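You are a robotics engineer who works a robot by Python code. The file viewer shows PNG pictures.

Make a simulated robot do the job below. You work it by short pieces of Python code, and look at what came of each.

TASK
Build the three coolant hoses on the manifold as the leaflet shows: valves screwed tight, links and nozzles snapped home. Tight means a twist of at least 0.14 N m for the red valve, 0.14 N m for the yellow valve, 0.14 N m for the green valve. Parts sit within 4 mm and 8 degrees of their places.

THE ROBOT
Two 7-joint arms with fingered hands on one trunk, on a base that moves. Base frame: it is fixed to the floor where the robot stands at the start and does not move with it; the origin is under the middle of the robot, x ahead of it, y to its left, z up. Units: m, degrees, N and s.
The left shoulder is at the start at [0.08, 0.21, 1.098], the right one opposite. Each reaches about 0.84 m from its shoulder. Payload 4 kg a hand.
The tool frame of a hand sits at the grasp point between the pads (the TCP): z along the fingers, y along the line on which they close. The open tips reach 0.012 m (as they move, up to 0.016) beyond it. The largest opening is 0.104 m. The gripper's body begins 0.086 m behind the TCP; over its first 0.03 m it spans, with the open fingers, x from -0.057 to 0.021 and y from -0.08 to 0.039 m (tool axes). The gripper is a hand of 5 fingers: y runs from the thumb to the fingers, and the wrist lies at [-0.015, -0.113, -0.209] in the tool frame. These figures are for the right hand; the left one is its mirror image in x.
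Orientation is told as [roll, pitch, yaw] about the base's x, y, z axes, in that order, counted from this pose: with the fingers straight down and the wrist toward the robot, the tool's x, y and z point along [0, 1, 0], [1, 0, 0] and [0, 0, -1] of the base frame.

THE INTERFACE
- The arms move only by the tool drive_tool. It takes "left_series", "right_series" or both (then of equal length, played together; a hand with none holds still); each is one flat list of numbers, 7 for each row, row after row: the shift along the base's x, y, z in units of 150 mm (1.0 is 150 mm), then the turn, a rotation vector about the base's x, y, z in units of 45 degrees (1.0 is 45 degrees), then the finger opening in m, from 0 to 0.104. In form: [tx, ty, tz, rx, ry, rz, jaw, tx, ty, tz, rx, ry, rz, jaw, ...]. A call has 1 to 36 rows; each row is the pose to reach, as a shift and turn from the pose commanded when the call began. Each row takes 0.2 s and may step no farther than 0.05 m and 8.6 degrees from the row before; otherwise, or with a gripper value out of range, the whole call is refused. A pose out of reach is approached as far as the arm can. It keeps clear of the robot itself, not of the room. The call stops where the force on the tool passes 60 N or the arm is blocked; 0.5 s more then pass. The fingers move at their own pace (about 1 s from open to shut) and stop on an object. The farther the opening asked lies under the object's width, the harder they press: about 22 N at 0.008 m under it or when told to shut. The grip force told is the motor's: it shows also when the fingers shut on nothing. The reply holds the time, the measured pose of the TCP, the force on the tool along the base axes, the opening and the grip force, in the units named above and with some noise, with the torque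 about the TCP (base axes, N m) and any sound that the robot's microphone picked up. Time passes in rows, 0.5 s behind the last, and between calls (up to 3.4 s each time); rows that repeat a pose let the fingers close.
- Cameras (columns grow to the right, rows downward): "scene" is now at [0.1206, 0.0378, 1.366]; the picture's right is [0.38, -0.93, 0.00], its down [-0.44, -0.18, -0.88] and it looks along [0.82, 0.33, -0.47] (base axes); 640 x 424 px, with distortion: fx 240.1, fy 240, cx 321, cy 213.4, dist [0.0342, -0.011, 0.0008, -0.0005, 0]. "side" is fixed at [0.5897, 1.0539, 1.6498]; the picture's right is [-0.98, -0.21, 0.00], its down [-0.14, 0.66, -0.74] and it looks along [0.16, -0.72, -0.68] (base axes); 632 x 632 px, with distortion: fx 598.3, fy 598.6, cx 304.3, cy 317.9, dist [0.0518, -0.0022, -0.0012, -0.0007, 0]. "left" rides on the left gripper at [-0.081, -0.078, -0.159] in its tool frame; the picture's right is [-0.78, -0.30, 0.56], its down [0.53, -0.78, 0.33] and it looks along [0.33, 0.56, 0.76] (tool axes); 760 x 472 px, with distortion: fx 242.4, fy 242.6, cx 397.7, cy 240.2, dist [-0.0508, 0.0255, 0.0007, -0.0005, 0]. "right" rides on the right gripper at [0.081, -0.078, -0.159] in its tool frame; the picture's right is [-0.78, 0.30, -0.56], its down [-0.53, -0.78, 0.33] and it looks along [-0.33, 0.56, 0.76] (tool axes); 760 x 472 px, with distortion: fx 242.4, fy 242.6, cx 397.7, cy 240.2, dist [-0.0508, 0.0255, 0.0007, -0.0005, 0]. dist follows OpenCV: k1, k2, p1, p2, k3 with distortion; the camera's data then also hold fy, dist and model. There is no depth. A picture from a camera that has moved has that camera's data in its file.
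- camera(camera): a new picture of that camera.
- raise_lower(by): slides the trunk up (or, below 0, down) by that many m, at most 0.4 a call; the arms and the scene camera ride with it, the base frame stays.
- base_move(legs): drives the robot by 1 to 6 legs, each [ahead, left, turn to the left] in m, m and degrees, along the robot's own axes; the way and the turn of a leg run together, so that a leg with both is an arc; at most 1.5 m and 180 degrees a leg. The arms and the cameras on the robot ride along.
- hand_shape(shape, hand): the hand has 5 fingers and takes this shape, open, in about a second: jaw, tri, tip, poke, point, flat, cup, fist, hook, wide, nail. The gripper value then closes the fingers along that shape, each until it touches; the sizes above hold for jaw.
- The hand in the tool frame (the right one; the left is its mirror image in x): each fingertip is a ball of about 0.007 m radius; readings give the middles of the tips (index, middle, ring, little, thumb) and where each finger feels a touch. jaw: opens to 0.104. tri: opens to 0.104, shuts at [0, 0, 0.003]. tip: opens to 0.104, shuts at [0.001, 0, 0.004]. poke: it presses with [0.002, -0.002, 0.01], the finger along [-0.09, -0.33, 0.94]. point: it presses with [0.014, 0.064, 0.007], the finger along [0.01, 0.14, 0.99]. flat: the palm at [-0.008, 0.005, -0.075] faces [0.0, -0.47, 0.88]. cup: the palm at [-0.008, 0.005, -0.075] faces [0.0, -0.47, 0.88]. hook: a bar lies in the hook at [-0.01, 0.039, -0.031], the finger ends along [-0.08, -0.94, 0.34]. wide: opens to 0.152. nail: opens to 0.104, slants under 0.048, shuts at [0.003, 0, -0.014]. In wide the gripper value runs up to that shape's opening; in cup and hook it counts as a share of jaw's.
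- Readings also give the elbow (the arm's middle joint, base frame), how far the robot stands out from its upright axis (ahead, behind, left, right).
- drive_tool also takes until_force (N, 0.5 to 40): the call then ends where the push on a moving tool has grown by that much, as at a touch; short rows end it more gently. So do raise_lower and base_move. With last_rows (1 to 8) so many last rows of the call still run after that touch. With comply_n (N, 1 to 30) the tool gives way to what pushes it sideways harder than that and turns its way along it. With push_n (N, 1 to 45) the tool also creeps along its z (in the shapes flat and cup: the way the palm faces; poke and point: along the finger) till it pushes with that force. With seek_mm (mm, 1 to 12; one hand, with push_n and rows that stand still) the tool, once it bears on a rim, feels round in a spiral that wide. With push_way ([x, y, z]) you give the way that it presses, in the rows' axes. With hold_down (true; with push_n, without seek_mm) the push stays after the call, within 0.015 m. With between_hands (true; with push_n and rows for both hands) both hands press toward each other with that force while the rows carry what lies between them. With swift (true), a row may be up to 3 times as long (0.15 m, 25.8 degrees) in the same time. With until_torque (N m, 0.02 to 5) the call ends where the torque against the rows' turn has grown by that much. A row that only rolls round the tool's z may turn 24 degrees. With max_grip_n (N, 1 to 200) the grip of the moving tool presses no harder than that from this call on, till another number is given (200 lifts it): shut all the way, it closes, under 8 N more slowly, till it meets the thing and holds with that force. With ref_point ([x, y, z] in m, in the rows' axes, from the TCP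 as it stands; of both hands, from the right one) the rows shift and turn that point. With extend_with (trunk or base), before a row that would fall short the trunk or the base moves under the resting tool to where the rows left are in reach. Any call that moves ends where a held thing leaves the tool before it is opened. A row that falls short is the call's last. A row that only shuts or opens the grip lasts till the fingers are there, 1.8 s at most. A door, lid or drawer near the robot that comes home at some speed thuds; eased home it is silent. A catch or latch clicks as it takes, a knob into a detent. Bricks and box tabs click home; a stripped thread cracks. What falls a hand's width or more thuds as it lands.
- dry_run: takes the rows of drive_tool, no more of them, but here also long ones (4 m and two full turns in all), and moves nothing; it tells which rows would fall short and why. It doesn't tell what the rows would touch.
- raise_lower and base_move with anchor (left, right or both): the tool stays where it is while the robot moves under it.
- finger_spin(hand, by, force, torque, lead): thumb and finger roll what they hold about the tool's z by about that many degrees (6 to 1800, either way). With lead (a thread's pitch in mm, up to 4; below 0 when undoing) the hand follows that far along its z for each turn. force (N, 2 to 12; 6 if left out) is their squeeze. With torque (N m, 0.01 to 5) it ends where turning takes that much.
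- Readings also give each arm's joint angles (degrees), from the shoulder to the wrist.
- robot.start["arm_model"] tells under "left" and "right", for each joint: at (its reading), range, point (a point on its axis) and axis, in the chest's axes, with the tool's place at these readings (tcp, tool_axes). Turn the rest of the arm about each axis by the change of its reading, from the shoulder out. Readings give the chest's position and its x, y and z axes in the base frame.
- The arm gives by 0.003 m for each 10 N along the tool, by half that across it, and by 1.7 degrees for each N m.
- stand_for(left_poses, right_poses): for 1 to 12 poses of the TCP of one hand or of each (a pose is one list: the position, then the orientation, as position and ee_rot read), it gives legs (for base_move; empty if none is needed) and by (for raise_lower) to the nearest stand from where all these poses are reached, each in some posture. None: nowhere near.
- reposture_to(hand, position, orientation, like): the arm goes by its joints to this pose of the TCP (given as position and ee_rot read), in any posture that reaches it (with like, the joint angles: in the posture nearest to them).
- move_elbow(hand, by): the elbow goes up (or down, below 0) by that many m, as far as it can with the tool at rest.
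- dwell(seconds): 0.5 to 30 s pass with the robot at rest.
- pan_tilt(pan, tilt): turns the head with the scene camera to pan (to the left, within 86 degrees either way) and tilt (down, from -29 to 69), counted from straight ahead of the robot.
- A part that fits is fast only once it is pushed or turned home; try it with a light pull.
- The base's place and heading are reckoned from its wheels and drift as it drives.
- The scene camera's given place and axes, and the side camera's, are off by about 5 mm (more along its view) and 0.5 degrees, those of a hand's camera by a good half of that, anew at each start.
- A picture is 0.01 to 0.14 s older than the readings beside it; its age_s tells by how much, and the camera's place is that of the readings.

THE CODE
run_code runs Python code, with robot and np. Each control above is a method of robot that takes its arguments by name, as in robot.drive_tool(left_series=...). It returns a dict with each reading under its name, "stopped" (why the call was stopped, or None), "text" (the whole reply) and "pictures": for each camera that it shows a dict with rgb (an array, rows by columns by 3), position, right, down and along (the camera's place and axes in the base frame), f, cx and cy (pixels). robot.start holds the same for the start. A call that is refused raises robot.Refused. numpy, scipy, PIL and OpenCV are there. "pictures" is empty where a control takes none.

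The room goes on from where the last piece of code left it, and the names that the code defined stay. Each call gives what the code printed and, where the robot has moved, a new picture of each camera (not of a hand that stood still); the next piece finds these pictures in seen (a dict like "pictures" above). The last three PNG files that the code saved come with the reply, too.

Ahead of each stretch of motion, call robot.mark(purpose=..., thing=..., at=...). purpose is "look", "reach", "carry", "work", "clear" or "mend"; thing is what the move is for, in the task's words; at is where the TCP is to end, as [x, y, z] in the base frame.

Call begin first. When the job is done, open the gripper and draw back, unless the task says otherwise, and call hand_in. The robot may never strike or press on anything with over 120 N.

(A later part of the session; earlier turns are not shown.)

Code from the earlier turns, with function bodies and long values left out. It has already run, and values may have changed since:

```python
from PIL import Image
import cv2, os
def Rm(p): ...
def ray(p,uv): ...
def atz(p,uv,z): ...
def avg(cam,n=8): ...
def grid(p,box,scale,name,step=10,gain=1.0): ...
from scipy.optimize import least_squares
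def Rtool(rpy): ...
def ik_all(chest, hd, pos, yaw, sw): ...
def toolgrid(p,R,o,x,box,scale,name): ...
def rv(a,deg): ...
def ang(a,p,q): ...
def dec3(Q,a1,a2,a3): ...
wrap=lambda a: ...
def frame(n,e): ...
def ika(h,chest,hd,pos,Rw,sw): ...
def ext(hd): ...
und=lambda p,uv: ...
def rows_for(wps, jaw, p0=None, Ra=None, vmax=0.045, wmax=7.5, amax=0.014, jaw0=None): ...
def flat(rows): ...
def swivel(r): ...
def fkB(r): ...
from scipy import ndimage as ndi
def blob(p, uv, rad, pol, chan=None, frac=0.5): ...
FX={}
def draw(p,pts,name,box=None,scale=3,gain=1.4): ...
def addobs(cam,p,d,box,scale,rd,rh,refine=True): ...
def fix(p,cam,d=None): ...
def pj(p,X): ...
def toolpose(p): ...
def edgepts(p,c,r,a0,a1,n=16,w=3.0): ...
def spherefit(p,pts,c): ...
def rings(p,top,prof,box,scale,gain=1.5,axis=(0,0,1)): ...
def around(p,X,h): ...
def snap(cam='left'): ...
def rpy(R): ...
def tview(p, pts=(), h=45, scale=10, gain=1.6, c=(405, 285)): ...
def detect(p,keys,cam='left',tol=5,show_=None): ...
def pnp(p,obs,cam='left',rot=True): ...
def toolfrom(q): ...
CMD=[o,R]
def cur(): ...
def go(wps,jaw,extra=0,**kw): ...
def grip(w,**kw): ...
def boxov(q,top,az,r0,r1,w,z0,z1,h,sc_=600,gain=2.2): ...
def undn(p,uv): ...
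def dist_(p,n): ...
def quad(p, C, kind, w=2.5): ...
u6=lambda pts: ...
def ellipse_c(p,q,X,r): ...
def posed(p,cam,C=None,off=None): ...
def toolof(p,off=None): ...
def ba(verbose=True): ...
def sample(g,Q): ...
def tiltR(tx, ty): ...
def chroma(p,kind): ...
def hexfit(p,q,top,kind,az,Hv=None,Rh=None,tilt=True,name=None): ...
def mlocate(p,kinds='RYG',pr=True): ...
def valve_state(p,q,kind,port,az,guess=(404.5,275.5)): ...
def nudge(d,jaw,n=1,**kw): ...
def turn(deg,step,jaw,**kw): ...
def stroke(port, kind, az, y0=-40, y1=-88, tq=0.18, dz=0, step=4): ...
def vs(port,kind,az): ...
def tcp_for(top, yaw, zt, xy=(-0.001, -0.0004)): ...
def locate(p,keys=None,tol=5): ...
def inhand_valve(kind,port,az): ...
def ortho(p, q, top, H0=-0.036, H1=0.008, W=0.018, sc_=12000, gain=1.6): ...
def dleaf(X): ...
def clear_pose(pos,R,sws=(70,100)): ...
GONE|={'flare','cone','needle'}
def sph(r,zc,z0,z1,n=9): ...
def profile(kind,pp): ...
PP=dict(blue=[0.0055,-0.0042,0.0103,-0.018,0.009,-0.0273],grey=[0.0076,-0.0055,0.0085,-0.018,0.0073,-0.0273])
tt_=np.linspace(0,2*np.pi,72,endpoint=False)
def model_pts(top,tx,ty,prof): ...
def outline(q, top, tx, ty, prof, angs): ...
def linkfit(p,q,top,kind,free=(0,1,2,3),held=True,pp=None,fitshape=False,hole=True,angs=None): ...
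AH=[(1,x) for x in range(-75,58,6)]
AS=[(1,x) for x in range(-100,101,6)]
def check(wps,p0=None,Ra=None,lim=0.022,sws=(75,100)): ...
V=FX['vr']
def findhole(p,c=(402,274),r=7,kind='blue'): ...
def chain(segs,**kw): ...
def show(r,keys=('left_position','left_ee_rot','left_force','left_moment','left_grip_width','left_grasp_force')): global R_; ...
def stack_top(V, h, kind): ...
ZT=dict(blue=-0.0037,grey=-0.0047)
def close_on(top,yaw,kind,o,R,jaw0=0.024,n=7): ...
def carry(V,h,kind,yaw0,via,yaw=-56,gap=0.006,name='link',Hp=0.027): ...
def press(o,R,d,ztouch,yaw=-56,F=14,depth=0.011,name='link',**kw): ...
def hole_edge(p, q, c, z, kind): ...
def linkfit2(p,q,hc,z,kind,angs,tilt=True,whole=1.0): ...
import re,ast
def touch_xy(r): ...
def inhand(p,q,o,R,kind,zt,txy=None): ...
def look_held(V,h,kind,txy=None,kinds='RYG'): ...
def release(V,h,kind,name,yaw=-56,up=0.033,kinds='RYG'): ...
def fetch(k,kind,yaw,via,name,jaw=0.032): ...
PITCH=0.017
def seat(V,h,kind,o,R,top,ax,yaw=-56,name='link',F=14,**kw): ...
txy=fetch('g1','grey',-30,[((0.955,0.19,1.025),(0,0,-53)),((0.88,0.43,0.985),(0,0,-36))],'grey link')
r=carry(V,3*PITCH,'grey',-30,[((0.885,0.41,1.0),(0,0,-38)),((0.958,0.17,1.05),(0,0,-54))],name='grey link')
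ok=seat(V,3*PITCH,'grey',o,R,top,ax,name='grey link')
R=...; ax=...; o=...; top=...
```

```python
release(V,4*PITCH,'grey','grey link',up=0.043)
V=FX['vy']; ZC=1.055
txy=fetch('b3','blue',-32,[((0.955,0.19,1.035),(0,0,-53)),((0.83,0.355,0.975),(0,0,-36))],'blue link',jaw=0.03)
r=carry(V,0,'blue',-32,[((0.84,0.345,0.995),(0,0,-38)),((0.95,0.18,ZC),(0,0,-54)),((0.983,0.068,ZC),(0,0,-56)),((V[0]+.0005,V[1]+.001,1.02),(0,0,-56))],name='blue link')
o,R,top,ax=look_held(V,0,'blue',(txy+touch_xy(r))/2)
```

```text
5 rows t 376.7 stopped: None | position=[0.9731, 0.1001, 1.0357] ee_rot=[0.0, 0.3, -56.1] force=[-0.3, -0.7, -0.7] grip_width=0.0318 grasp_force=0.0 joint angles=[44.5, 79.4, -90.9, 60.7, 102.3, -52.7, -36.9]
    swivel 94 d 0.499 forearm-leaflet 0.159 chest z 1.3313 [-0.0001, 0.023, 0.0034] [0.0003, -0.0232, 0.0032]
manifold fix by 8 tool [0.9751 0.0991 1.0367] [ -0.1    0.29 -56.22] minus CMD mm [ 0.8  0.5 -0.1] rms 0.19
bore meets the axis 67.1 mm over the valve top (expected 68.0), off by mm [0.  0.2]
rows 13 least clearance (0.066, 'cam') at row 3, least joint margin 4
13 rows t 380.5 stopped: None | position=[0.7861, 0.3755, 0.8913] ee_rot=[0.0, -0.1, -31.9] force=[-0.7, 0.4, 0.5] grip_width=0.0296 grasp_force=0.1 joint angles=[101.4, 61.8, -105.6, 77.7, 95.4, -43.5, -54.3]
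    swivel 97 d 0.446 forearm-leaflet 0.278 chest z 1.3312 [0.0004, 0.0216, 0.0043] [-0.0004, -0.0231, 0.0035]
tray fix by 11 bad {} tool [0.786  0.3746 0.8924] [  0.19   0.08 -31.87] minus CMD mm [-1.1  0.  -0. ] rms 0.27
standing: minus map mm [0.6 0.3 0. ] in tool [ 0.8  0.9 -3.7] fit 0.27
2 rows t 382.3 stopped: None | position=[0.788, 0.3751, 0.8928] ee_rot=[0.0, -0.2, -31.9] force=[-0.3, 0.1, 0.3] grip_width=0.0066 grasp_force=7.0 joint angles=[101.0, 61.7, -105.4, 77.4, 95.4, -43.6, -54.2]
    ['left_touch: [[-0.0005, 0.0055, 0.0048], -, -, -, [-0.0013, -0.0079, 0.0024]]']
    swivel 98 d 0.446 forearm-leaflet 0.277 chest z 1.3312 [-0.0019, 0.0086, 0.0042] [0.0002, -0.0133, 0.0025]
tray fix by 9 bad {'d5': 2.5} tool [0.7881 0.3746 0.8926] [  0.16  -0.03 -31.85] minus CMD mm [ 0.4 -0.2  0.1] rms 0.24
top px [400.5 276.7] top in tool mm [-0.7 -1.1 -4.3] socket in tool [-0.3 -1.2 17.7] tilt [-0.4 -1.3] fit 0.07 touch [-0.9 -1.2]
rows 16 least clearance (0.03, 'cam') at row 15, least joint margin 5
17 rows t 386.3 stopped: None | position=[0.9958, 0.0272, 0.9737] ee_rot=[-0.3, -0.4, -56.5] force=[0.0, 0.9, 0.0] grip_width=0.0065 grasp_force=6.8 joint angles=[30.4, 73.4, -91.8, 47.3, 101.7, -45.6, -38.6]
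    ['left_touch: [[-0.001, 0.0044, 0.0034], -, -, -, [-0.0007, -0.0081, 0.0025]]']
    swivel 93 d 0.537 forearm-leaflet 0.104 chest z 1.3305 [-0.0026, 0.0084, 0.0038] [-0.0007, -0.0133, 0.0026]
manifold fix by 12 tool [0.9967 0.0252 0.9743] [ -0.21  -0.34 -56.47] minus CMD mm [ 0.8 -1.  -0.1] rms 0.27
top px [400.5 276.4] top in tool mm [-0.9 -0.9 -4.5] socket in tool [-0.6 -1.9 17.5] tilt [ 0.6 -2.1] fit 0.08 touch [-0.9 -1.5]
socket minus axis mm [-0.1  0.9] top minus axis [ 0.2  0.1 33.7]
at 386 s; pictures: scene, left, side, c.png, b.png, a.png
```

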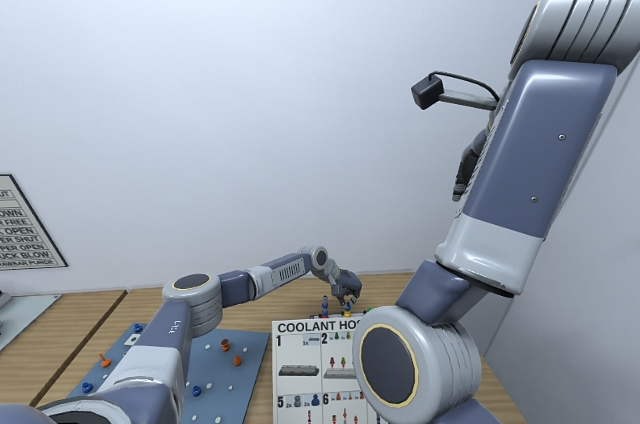

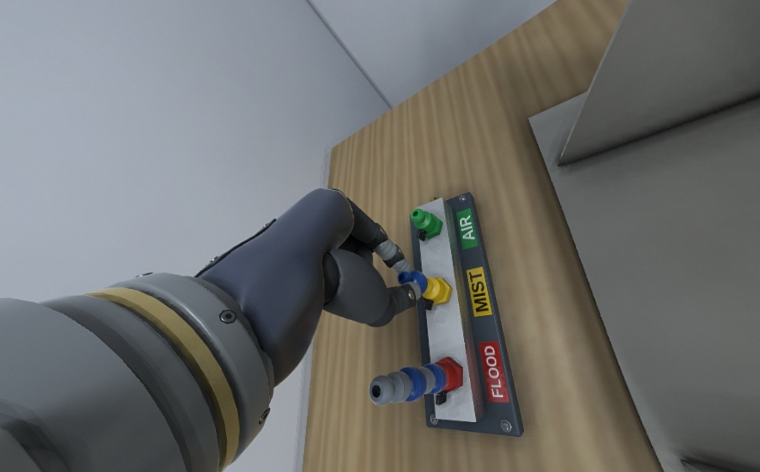

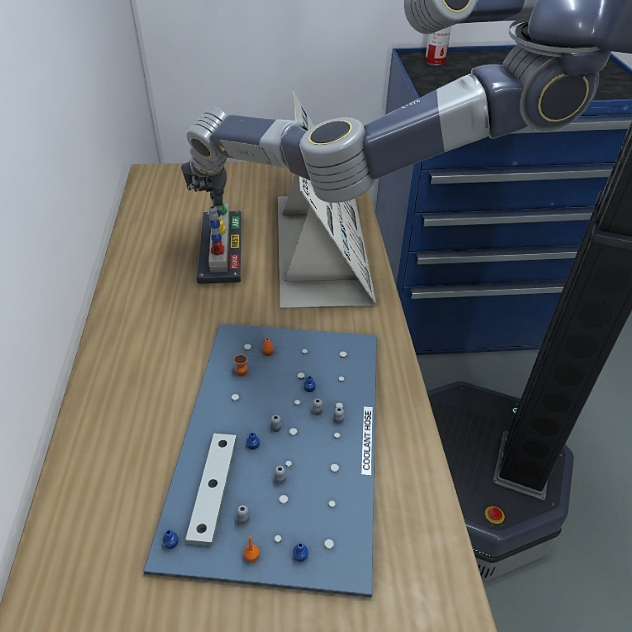

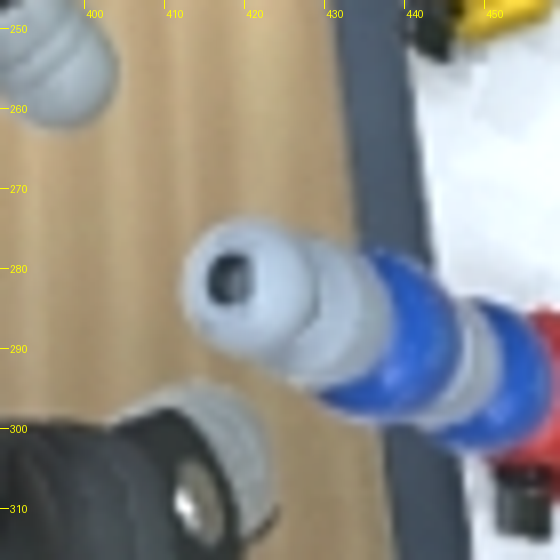

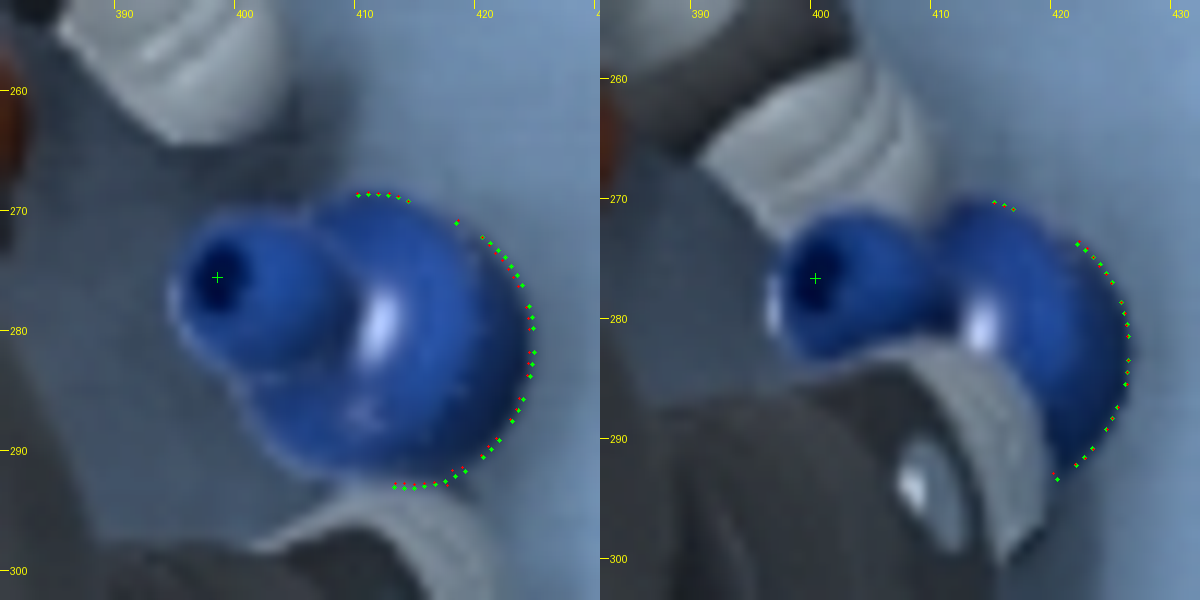

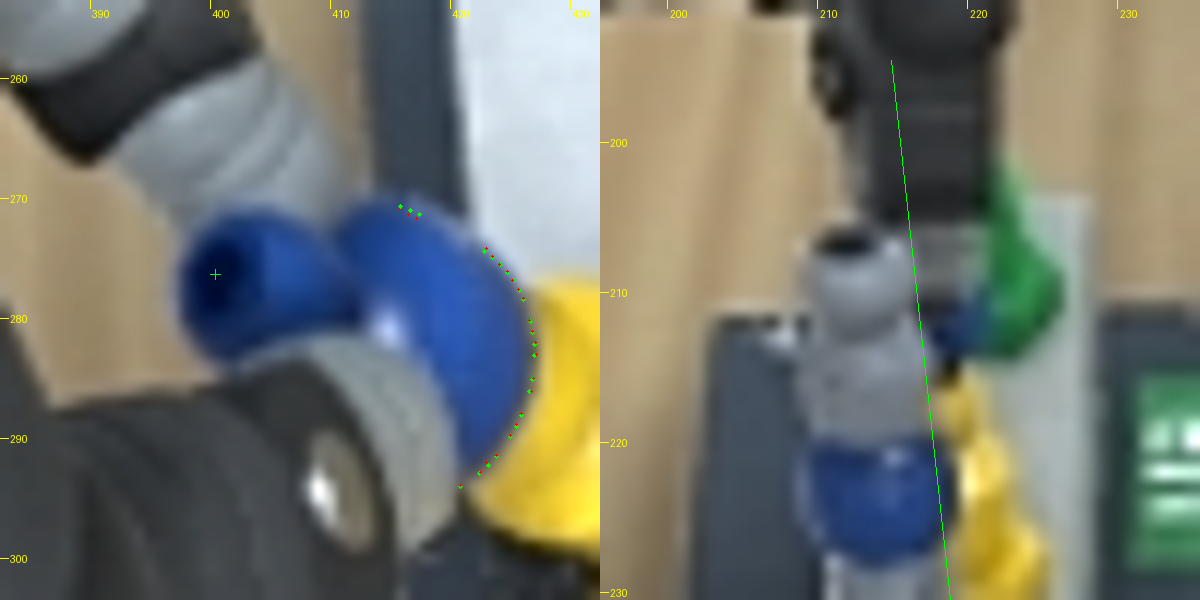

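```python
PITCH=0.0168
def link_cycle(k,kind,yaw,n,V,ZC,prev,jaw=0.03,pyaw=-56,kinds='RYG',grip=None):
    # n links already stand on V; prev is the kind just seated
    name=kind+' link'; P_=FX[k]; h=n*PITCH
    up=max(0.033,min(0.05,V[2]+h+0.03-R_['left_position'][2]))
    if prev: release(V,h,prev,prev+' link',pyaw,up,kinds)
    c=CMD[0]; out=[]
    if c[2]<ZC-0.03: out.append(((c[0],c[1],ZC-0.028),(0,0,pyaw)))
    zo=max(ZC-0.015,c[2]); E=np.array([0.955,0.17]); M=E+(P_[:2]-E)*0.72+[0.012,0]
    out+=[((c[0]-0.012,c[1]+0.042,zo),(0,0,pyaw)),((E[0],E[1],zo-0.003),(0,0,pyaw+2)),((M[0],M[1],0.985),(0,0,pyaw*.2+yaw*.8))]
    txy=fetch(k,kind,yaw,out,name,jaw)
    zc=max(ZC,V[2]+h+0.052); inn=[((M[0],M[1],1.0),(0,0,pyaw*.2+yaw*.8)),((E[0],E[1],zc),(0,0,pyaw+2)),((V[0]-0.012,V[1]+0.042,zc),(0,0,pyaw))]
    if zc>V[2]+h+0.085: inn.append(((V[0]+.0005,V[1]+.001,zc-0.035),(0,0,pyaw)))
    r=carry(V,h,kind,yaw,inn,yaw=pyaw,name=name); assert not r['stopped']
    o,R,top,ax=look_held(V,h,kind,(txy+touch_xy(r))/2,kinds); assert ax[2]>np.cos(np.radians(5))
    ok=seat(V,h,kind,o,R,top,ax,pyaw,name,F=12,**({'max_grip_n':grip} if grip else {}))
    if not ok: look_held(V,h,kind,None,kinds)
    return ok
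ok=seat(V,0,'blue',o,R,top,ax,name='blue link',F=12); assert ok
ok=link_cycle('g3','grey',-45,1,V,1.055,'blue',grip=9)
```

```text
12 rows t 389.2 stopped: stopped in row 12 (left hand): the force on the tool changed by as much as was asked; the commanded pose now lies on the row's line, as far along as the tool got | position=[0.996, 0.026, 0.9564] ee_rot=[-0.1, -0.3, -55.9] force=[0.3, -0.9, 4.0] grip_width=0.0073 grasp_force=7.1 joint angles=[29.2, 71.2, -91.0, 45.1, 100.7, -44.5, -39.8]
    ['left_touch: [[-0.0011, 0.0044, 0.0052], -, -, -, [-0.0013, -0.008, 0.0017]]', 'heard: snap']
    swivel 96 d 0.542 forearm-leaflet 0.089 chest z 1.331 [-0.0024, 0.0072, 0.0043] [-0.0005, -0.0144, 0.0034]
    CMD reset to the reading
SNAP expected seat z 0.9574
5 rows t 392.1 stopped: None | position=[0.9952, 0.0251, 0.9909] ee_rot=[-0.1, 0.0, -55.9] force=[-0.4, -0.1, 0.8] grip_width=0.033 grasp_force=0.0 joint angles=[31.2, 74.7, -90.5, 49.8, 99.1, -47.3, -35.1]
    swivel 97 d 0.531 forearm-leaflet 0.111 chest z 1.3311 [-0.0001, 0.023, 0.0048] [-0.0004, -0.0242, 0.003]
manifold fix by 12 tool [0.9957 0.0248 0.9914] [ -0.03   0.07 -55.99] minus CMD mm [-1.   0.3 -0.4] rms 0.29
bore meets the axis 16.5 mm over the valve top (expected 16.8), off by mm [-0.1 -0.2]
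rows 18 least clearance (0.04, 'cam') at row 0, least joint margin 7
18 rows t 396.7 stopped: None | position=[0.7493, 0.4885, 0.8881] ee_rot=[0.0, -0.1, -44.8] force=[-0.4, -0.1, 0.0] grip_width=0.0312 grasp_force=0.1 joint angles=[97.5, 61.7, -92.0, 50.4, 108.1, -67.2, -91.8]
    swivel 101 d 0.527 forearm-leaflet 0.393 chest z 1.3313 [0.0004, 0.022, 0.0041] [0.0006, -0.0234, 0.0029]
tray fix by 15 bad {} tool [0.7493 0.4879 0.888 ] [ -0.13   0.09 -44.89] minus CMD mm [-0.   0.2 -0.2] rms 0.35
standing: minus map mm [ 0.1 -0.2  0. ] in tool [-0.5 -0.1 -8.2] fit 0.22
2 rows t 398.6 stopped: None | position=[0.7491, 0.4887, 0.8883] ee_rot=[0.0, -0.1, -44.8] force=[-0.5, 0.4, 0.6] grip_width=0.0101 grasp_force=7.1 joint angles=[97.5, 61.7, -92.0, 50.4, 108.1, -67.2, -91.8]
    ['left_touch: [[-0.0004, 0.007, 0.0037], -, -, -, [-0.0015, -0.0056, 0.0035]]']
    swivel 101 d 0.527 forearm-leaflet 0.394 chest z 1.3313 [-0.001, 0.0104, 0.0041] [0.0, -0.0121, 0.0026]
tray fix by 14 bad {} tool [0.7491 0.488  0.8883] [ -0.08   0.1  -44.89] minus CMD mm [-0.3  0.5  0.1] rms 0.27
top px [397.3 273.4] top in tool mm [-1.   0.9 -8.2] socket in tool [-0.9  0.7 13.8] tilt [ 0.1 -0.5] fit 0.11 touch [-1.   0.7]
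rows 18 least clearance (0.034, 'cam') at row 17, least joint margin 7
19 rows t 403.5 stopped: None | position=[0.9965, 0.0273, 0.9862] ee_rot=[0.1, -0.2, -55.9] force=[-0.4, 0.5, 0.2] grip_width=0.0104 grasp_force=7.2 joint angles=[31.1, 74.9, -91.9, 49.3, 100.6, -46.2, -36.0]
    ['left_touch: [[-0.0007, 0.0067, 0.004], -, -, -, [-0.0013, -0.0063, 0.0032]]']
    swivel 94 d 0.533 forearm-leaflet 0.112 chest z 1.3302 [-0.001, 0.0104, 0.0041] [-0.002, -0.0113, 0.0019]
manifold fix by 12 tool [0.9967 0.0259 0.987 ] [  0.27  -0.08 -56.04] minus CMD mm [ 0.9 -0.4  0.2] rms 0.32
top px [396.6 273. ] top in tool mm [-0.9  1.1 -9. ] socket in tool [-1.1  0.7 13. ] tilt [ 0.7 -0.7] fit 0.11 touch [-1.   0.5]
socket minus axis mm [ 1.  -0.7] top minus axis [ 1.3 -1.  34.2]
12 rows t 406.2 stopped: stopped in row 11 (left hand): the force on the tool changed by as much as was asked; the commanded pose now lies on the row's line, as far along as the tool got | position=[0.9956, 0.0289, 0.9696] ee_rot=[0.1, -0.3, -56.0] force=[0.5, -1.0, 2.8] grip_width=0.0078 grasp_force=9.0 joint angles=[30.5, 72.7, -91.1, 47.6, 99.8, -45.4, -37.7]
    ['left_touch: [[-0.0025, 0.0064, 0.0047], -, -, -, [-0.0019, -0.0079, 0.0019]]', 'heard: snap']
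    swivel 96 d 0.537 forearm-leaflet 0.098 chest z 1.3301 [-0.0018, 0.0086, 0.0036] [-0.0017, -0.0107, 0.0029]
    CMD reset to the reading
SNAP expected seat z 0.9697
at 406 s; pictures: scene, left, side, c.png, b.png, a.png
```

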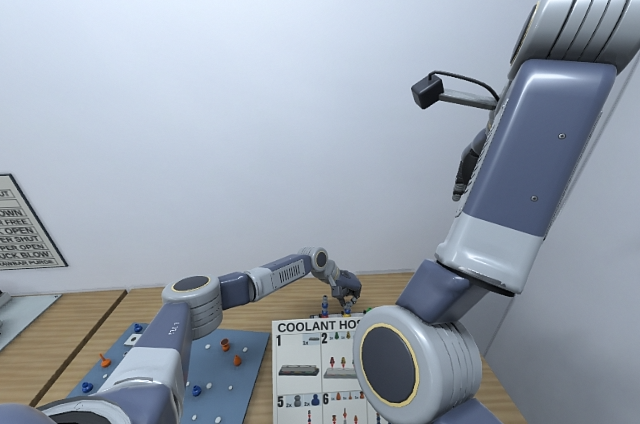

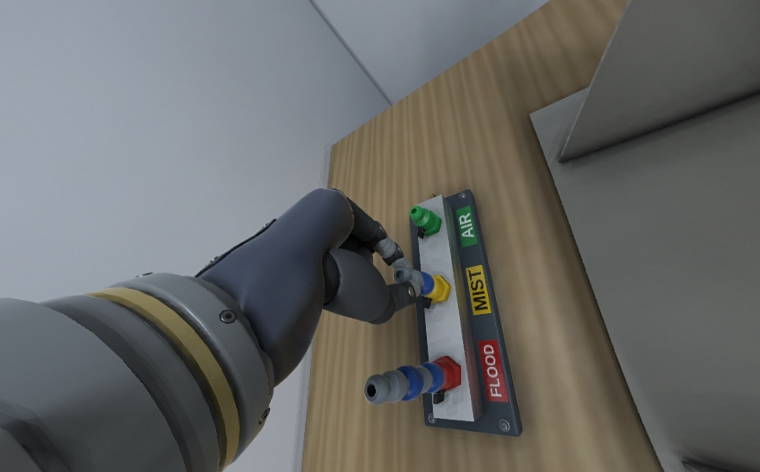

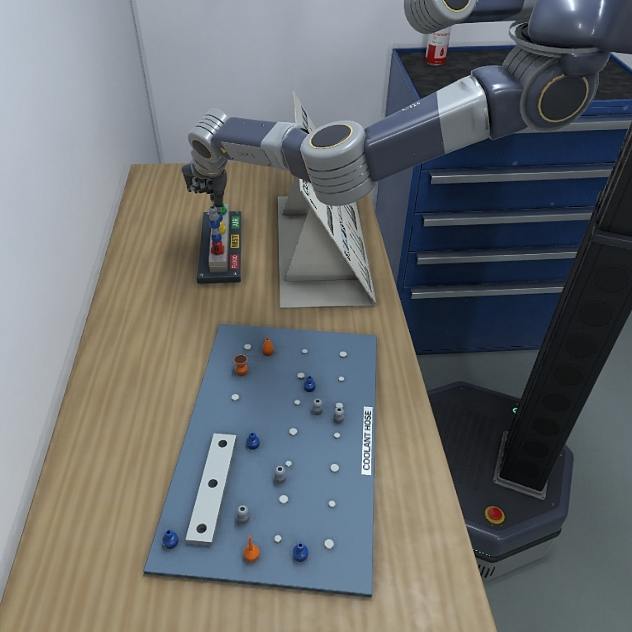

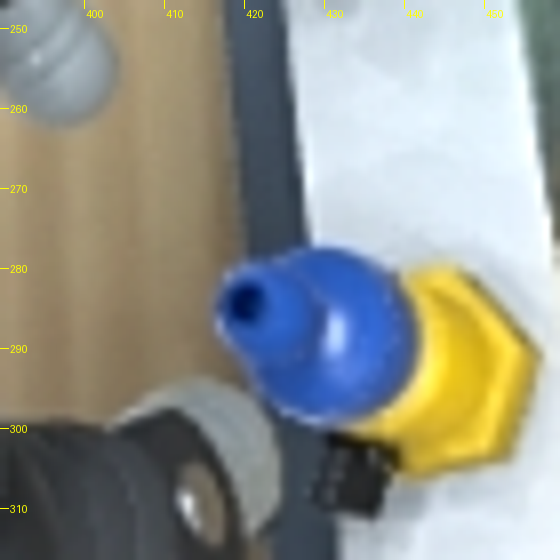

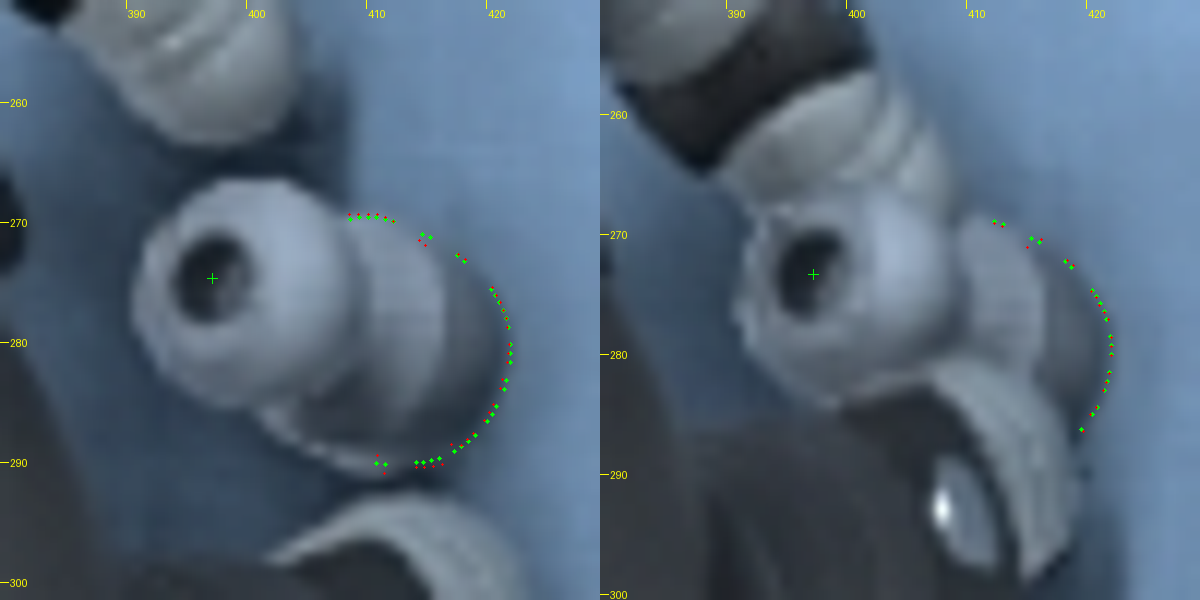

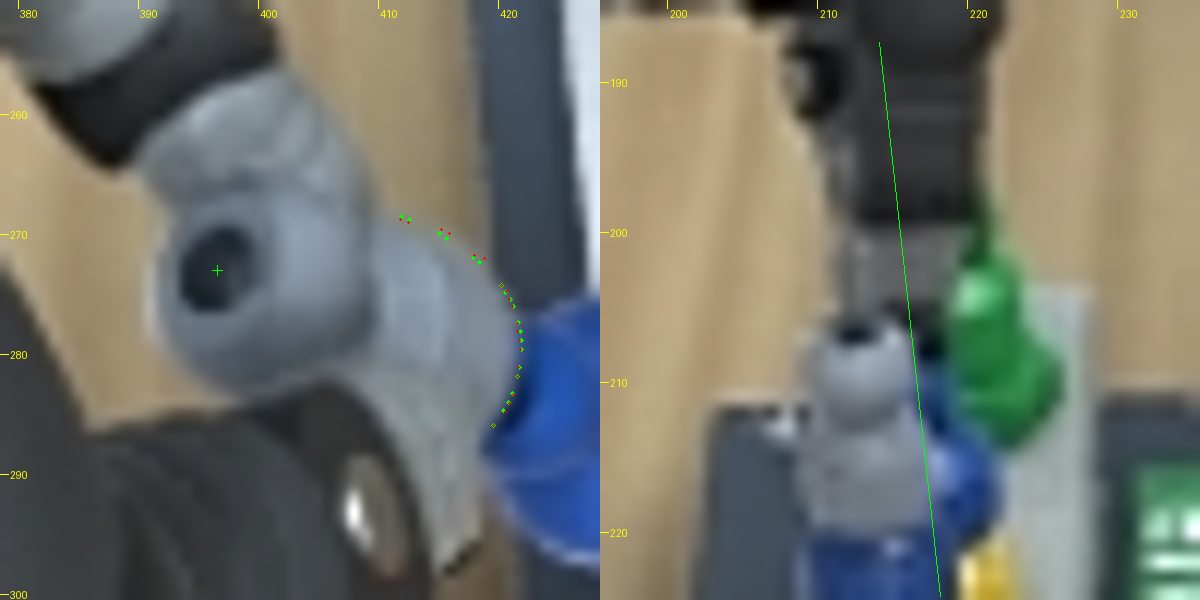

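```python
print(V, FX['vy'], GONE)
ok=link_cycle('b5','blue',-45,2,V,1.055,'grey')
print(ok)
```

```text
[0.9952 0.0254 0.9451] [0.9952 0.0254 0.9451] {'vr', 'vy', 'red', 'b1', 'cone', 'b3', 'b2', 'g3', 'green', 'yellow', 'vg', 'g2', 'flare', 'needle', 'g1'}
5 rows t 408.4 stopped: None | position=[0.9951, 0.0287, 1.0075] ee_rot=[0.1, -0.1, -56.1] force=[0.4, 0.5, 0.1] grip_width=0.0341 grasp_force=0.2 joint angles=[32.2, 76.3, -90.0, 51.9, 98.6, -48.6, -33.4]
    swivel 96 d 0.527 forearm-leaflet 0.124 chest z 1.3302 [-0.0004, 0.0244, 0.0036] [-0.0004, -0.0234, 0.003]
manifold fix by 8 tool [0.9951 0.0266 1.0088] [  0.22  -0.16 -56.05] minus CMD mm [-0.6 -0.   0.1] rms 0.20
bore meets the axis 33.1 mm over the valve top (expected 33.6), off by mm [-0.1 -0.3]
rows 18 least clearance (0.05, 'cam') at row 0, least joint margin 16
18 rows t 412.4 stopped: None | position=[0.7746, 0.5285, 0.8907] ee_rot=[-0.4, 0.1, -45.0] force=[0.5, -0.1, 0.2] grip_width=0.0267 grasp_force=0.0 joint angles=[85.6, 64.0, -85.1, 30.4, 111.1, -72.9, -100.1]
    swivel 101 d 0.570 forearm-leaflet 0.391 chest z 1.3308 [-0.0006, 0.0215, 0.0047] [-0.0004, -0.0231, 0.0034]
tray fix by 17 bad {'d10': 1.0, 'g5': 1.2} tool [0.7759 0.5285 0.8914] [ -0.26   0.21 -44.97] minus CMD mm [-0.7  1.6 -1.1] rms 0.28
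standing: minus map mm [ 0.5 -0.3  0. ] in tool [-0.8  1.8 -4.8] fit 0.20
2 rows t 414.1 stopped: None | position=[0.776, 0.5273, 0.8917] ee_rot=[-0.4, 0.1, -45.0] force=[0.0, 0.0, 0.6] grip_width=0.0079 grasp_force=6.9 joint angles=[85.8, 64.1, -85.2, 31.3, 110.9, -72.6, -99.4]
    ['left_touch: [[-0.0004, 0.0055, 0.0044], -, -, -, [0.0005, -0.0073, 0.0032]]']
    swivel 103 d 0.569 forearm-leaflet 0.388 chest z 1.3308 [-0.001, 0.0097, 0.0036] [0.0009, -0.0124, 0.0026]
tray fix by 16 bad {'d10': 1.0, 'g5': 0.9} tool [0.7773 0.5268 0.8927] [ -0.24   0.28 -44.98] minus CMD mm [0.2 0.2 0.1] rms 0.25
top px [400.5 275.7] top in tool mm [-0.8 -0.1 -3.9] socket in tool [-0.4 -0.5 18.1] tilt [ 0.2 -1.6] fit 0.11 touch [ 0.  -0.9]
rows 18 least clearance (0.045, 'cam') at row 17, least joint margin 16
19 rows t 418.4 stopped: None | position=[0.995, 0.0249, 1.0066] ee_rot=[0.3, -0.4, -56.0] force=[1.2, 0.8, 0.8] grip_width=0.0079 grasp_force=6.9 joint angles=[31.8, 76.5, -90.8, 51.5, 99.4, -47.8, -33.7]
    ['left_touch: [[-0.0021, 0.0045, 0.0048], -, -, -, [-0.0009, -0.0072, 0.0026]]']
    swivel 95 d 0.527 forearm-leaflet 0.124 chest z 1.3314 [-0.0019, 0.0097, 0.0038] [-0.0008, -0.0123, 0.0026]
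manifold fix by 12 tool [0.9964 0.0243 1.0083] [  0.33  -0.3  -56.01] minus CMD mm [ 0.5 -1.9  0.3] rms 0.23
top px [400.4 275.8] top in tool mm [-1.  -0.4 -4.5] socket in tool [-0.8 -0.9 17.5] tilt [-0.4 -1.3] fit 0.15 touch [-0.7 -1.1]
socket minus axis mm [ 0.2 -0.8] top minus axis [ 0.  -1.3 34.1]
12 rows t 421.2 stopped: stopped in row 12 (left hand): the force on the tool changed by as much as was asked; the commanded pose now lies on the row's line, as far along as the tool got | position=[0.9969, 0.0279, 0.9902] ee_rot=[-0.3, -0.2, -56.1] force=[-1.4, -0.4, 2.4] grip_width=0.0084 grasp_force=6.6 joint angles=[30.8, 74.2, -89.7, 48.7, 99.2, -47.6, -36.2]
    ['left_touch: [[-0.0012, 0.0051, 0.0046], -, -, -, [-0.0019, -0.0082, 0.0032]]', 'heard: snap']
    swivel 97 d 0.534 forearm-leaflet 0.112 chest z 1.3317 [-0.0012, 0.0091, 0.0038] [-0.0009, -0.0125, 0.0029]
    CMD reset to the reading
SNAP expected seat z 0.9910
True
at 421 s; pictures: scene, left, side, c.png, b.png, a.png
```

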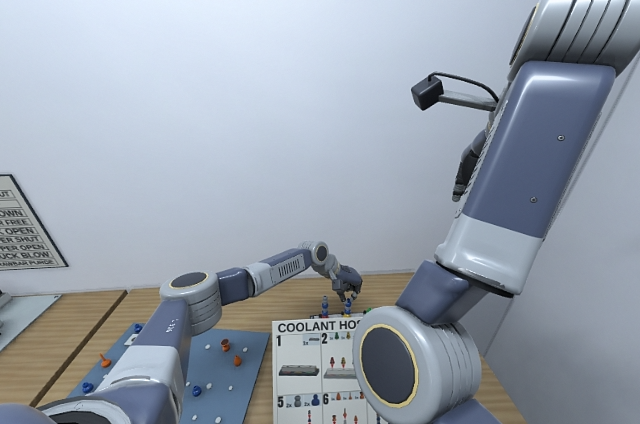

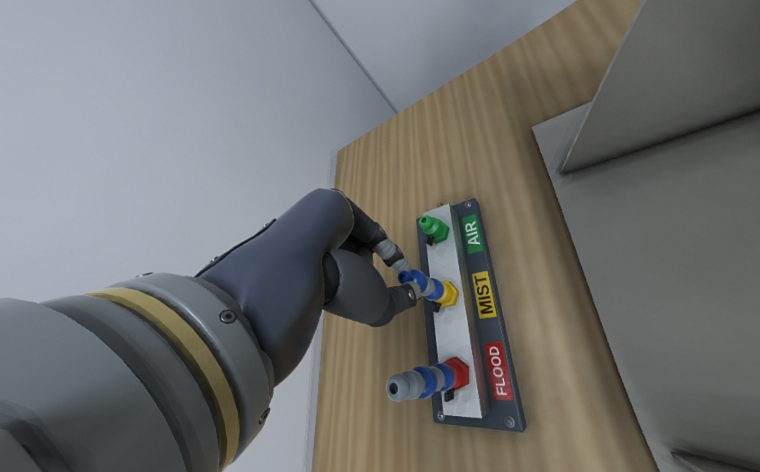

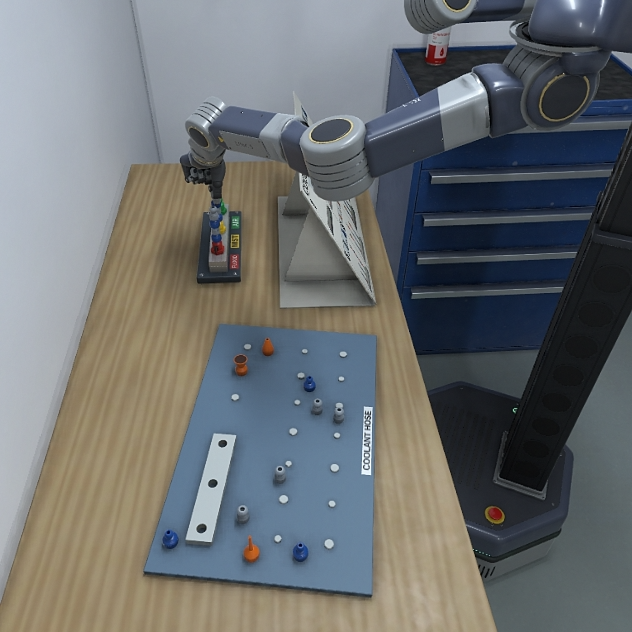

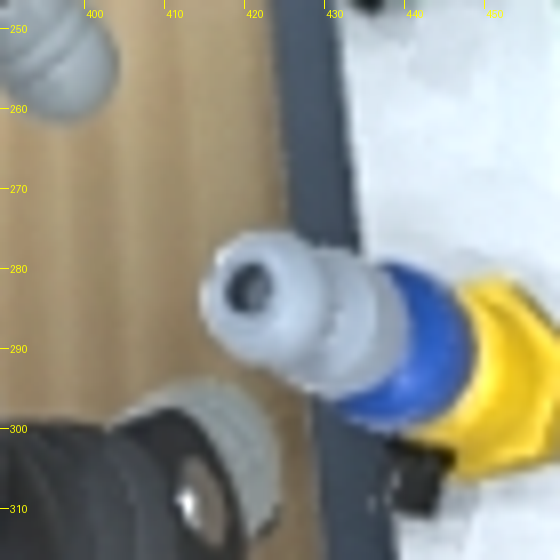

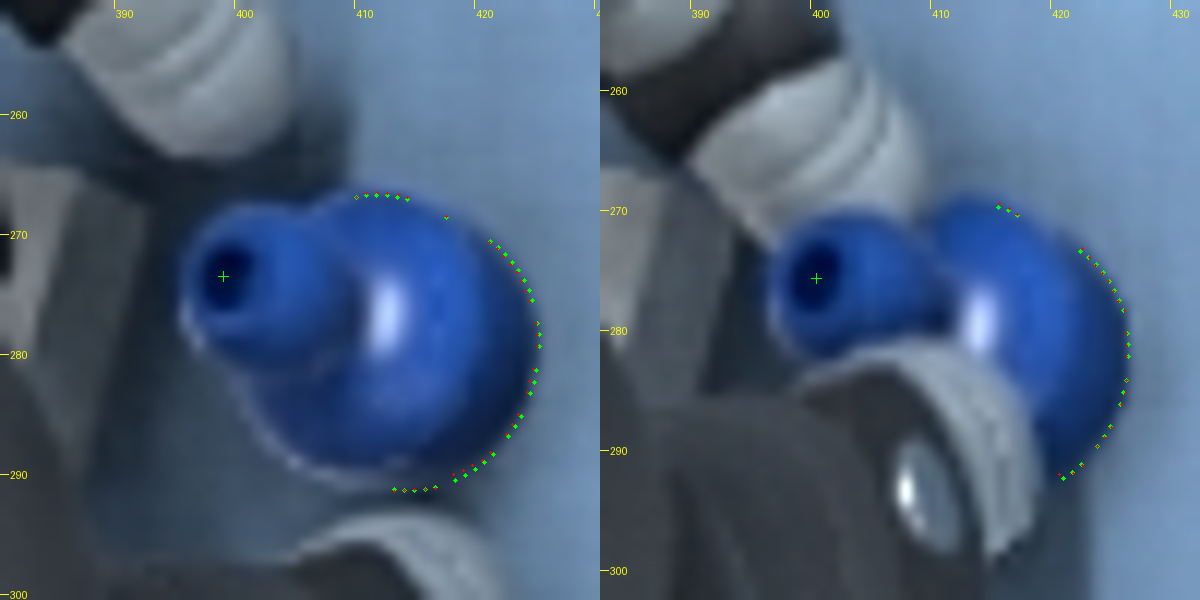

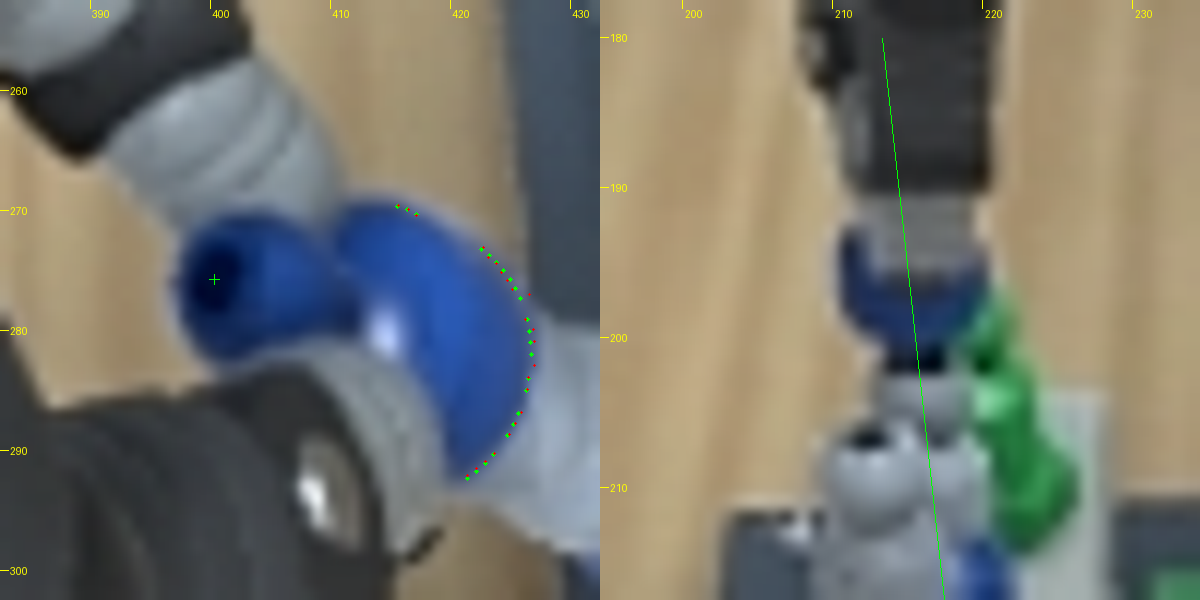

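```python
ok=link_cycle('g4','grey',-65,3,V,1.055,'blue',grip=9)
print(ok)
```

```text
5 rows t 423.5 stopped: None | position=[0.9961, 0.0267, 1.0255] ee_rot=[-0.3, -0.2, -55.9] force=[0.2, -0.1, 0.3] grip_width=0.0335 grasp_force=0.1 joint angles=[32.1, 77.5, -88.4, 52.1, 98.4, -50.6, -32.7]
    swivel 97 d 0.525 forearm-leaflet 0.136 chest z 1.3315 [-0.0003, 0.0228, 0.0036] [0.0003, -0.024, 0.0033]
manifold fix by 8 tool [0.9968 0.0258 1.0259] [ -0.29  -0.18 -55.95] minus CMD mm [0.6 0.5 0.5] rms 0.27
bore meets the axis 51.0 mm over the valve top (expected 50.4), off by mm [0.1 0.2]
rows 17 least clearance (0.061, 'cam') at row 0, least joint margin 0
17 rows t 427.7 stopped: None | position=[0.6903, 0.4411, 0.8879] ee_rot=[0.0, 0.1, -64.9] force=[-0.6, 0.7, 1.1] grip_width=0.0294 grasp_force=0.1 joint angles=[104.7, 64.1, -102.5, 62.3, 110.3, -72.6, -103.7]
    swivel 94 d 0.496 forearm-leaflet 0.385 chest z 1.3319 [-0.0002, 0.0221, 0.0037] [-0.0008, -0.0229, 0.0033]
tray fix by 9 bad {'d3': 2.4} tool [0.6902 0.4396 0.8873] [ -0.08   0.13 -64.95] minus CMD mm [-1.1 -0.5 -1. ] rms 0.22
standing: minus map mm [-0.  -0.1  0. ] in tool [ 0.9 -0.3 -9. ] fit 0.25
2 rows t 429.2 stopped: None | position=[0.6918, 0.4421, 0.8891] ee_rot=[0.3, -0.1, -65.5] force=[0.5, -0.2, 0.8] grip_width=0.0105 grasp_force=6.8 joint angles=[104.6, 64.1, -102.2, 62.0, 110.4, -72.8, -104.4]
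    ['left_touch: [[-0.0008, 0.0063, 0.0052], -, -, -, [0.0, -0.0087, 0.0025]]']
    swivel 94 d 0.497 forearm-leaflet 0.386 chest z 1.3319 [-0.0004, 0.0098, 0.0031] [0.0001, -0.0123, 0.0029]
tray fix by 9 bad {} tool [0.6919 0.4404 0.8882] [  0.3   -0.   -65.43] minus CMD mm [ 0.6  0.4 -0.1] rms 0.25
top px [398.3 274.7] top in tool mm [-1.2 -0.4 -7.8] socket in tool [-1.2 -0.6 14.2] tilt [-0.2 -0.7] fit 0.17 touch [-0.4 -1.2]
rows 17 least clearance (0.054, 'cam') at row 16, least joint margin 0
18 rows t 433.1 stopped: None | position=[0.9953, 0.0266, 1.0195] ee_rot=[0.0, -0.1, -55.9] force=[-0.8, -0.6, 0.6] grip_width=0.01 grasp_force=6.5 joint angles=[31.9, 80.6, -95.6, 52.1, 105.5, -46.8, -33.3]
    ['left_touch: [[-0.0012, 0.0067, 0.0041], -, -, -, [0.0, -0.0069, 0.0032]]']
    swivel 88 d 0.524 forearm-leaflet 0.143 chest z 1.3305 [-0.0009, 0.0112, 0.0039] [-0.0001, -0.0123, 0.0016]
manifold fix by 8 tool [0.9962 0.0258 1.0214] [ -0.01  -0.03 -55.81] minus CMD mm [ 0.3 -0.4  0.9] rms 0.21
top px [397.4 274.1] top in tool mm [-1.   0.2 -8.4] socket in tool [-1.  -0.8 13.6] tilt [ 1.6 -2.1] fit 0.12 touch [-0.5 -0.6]
socket minus axis mm [-0.3  0.5] top minus axis [ 0.3 -0.3 34.3]
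11 rows t 435.7 stopped: stopped in row 10 (left hand): the force on the tool changed by as much as was asked; the commanded pose now lies on the row's line, as far along as the tool got | position=[0.9964, 0.0259, 1.0039] ee_rot=[0.1, -0.5, -55.7] force=[-1.1, 0.5, 2.8] grip_width=0.0099 grasp_force=9.0 joint angles=[31.5, 78.1, -94.9, 50.6, 104.5, -45.6, -34.9]
    ['left_touch: [[-0.001, 0.0061, 0.0041], -, -, -, [0.0, -0.0079, 0.0029]]', 'heard: snap']
    swivel 91 d 0.527 forearm-leaflet 0.127 chest z 1.3306 [-0.0017, 0.0101, 0.0045] [-0.0013, -0.0127, 0.0025]
    CMD reset to the reading
SNAP expected seat z 1.0039
True
at 436 s; pictures: scene, left, side, c.png, b.png, a.png
```

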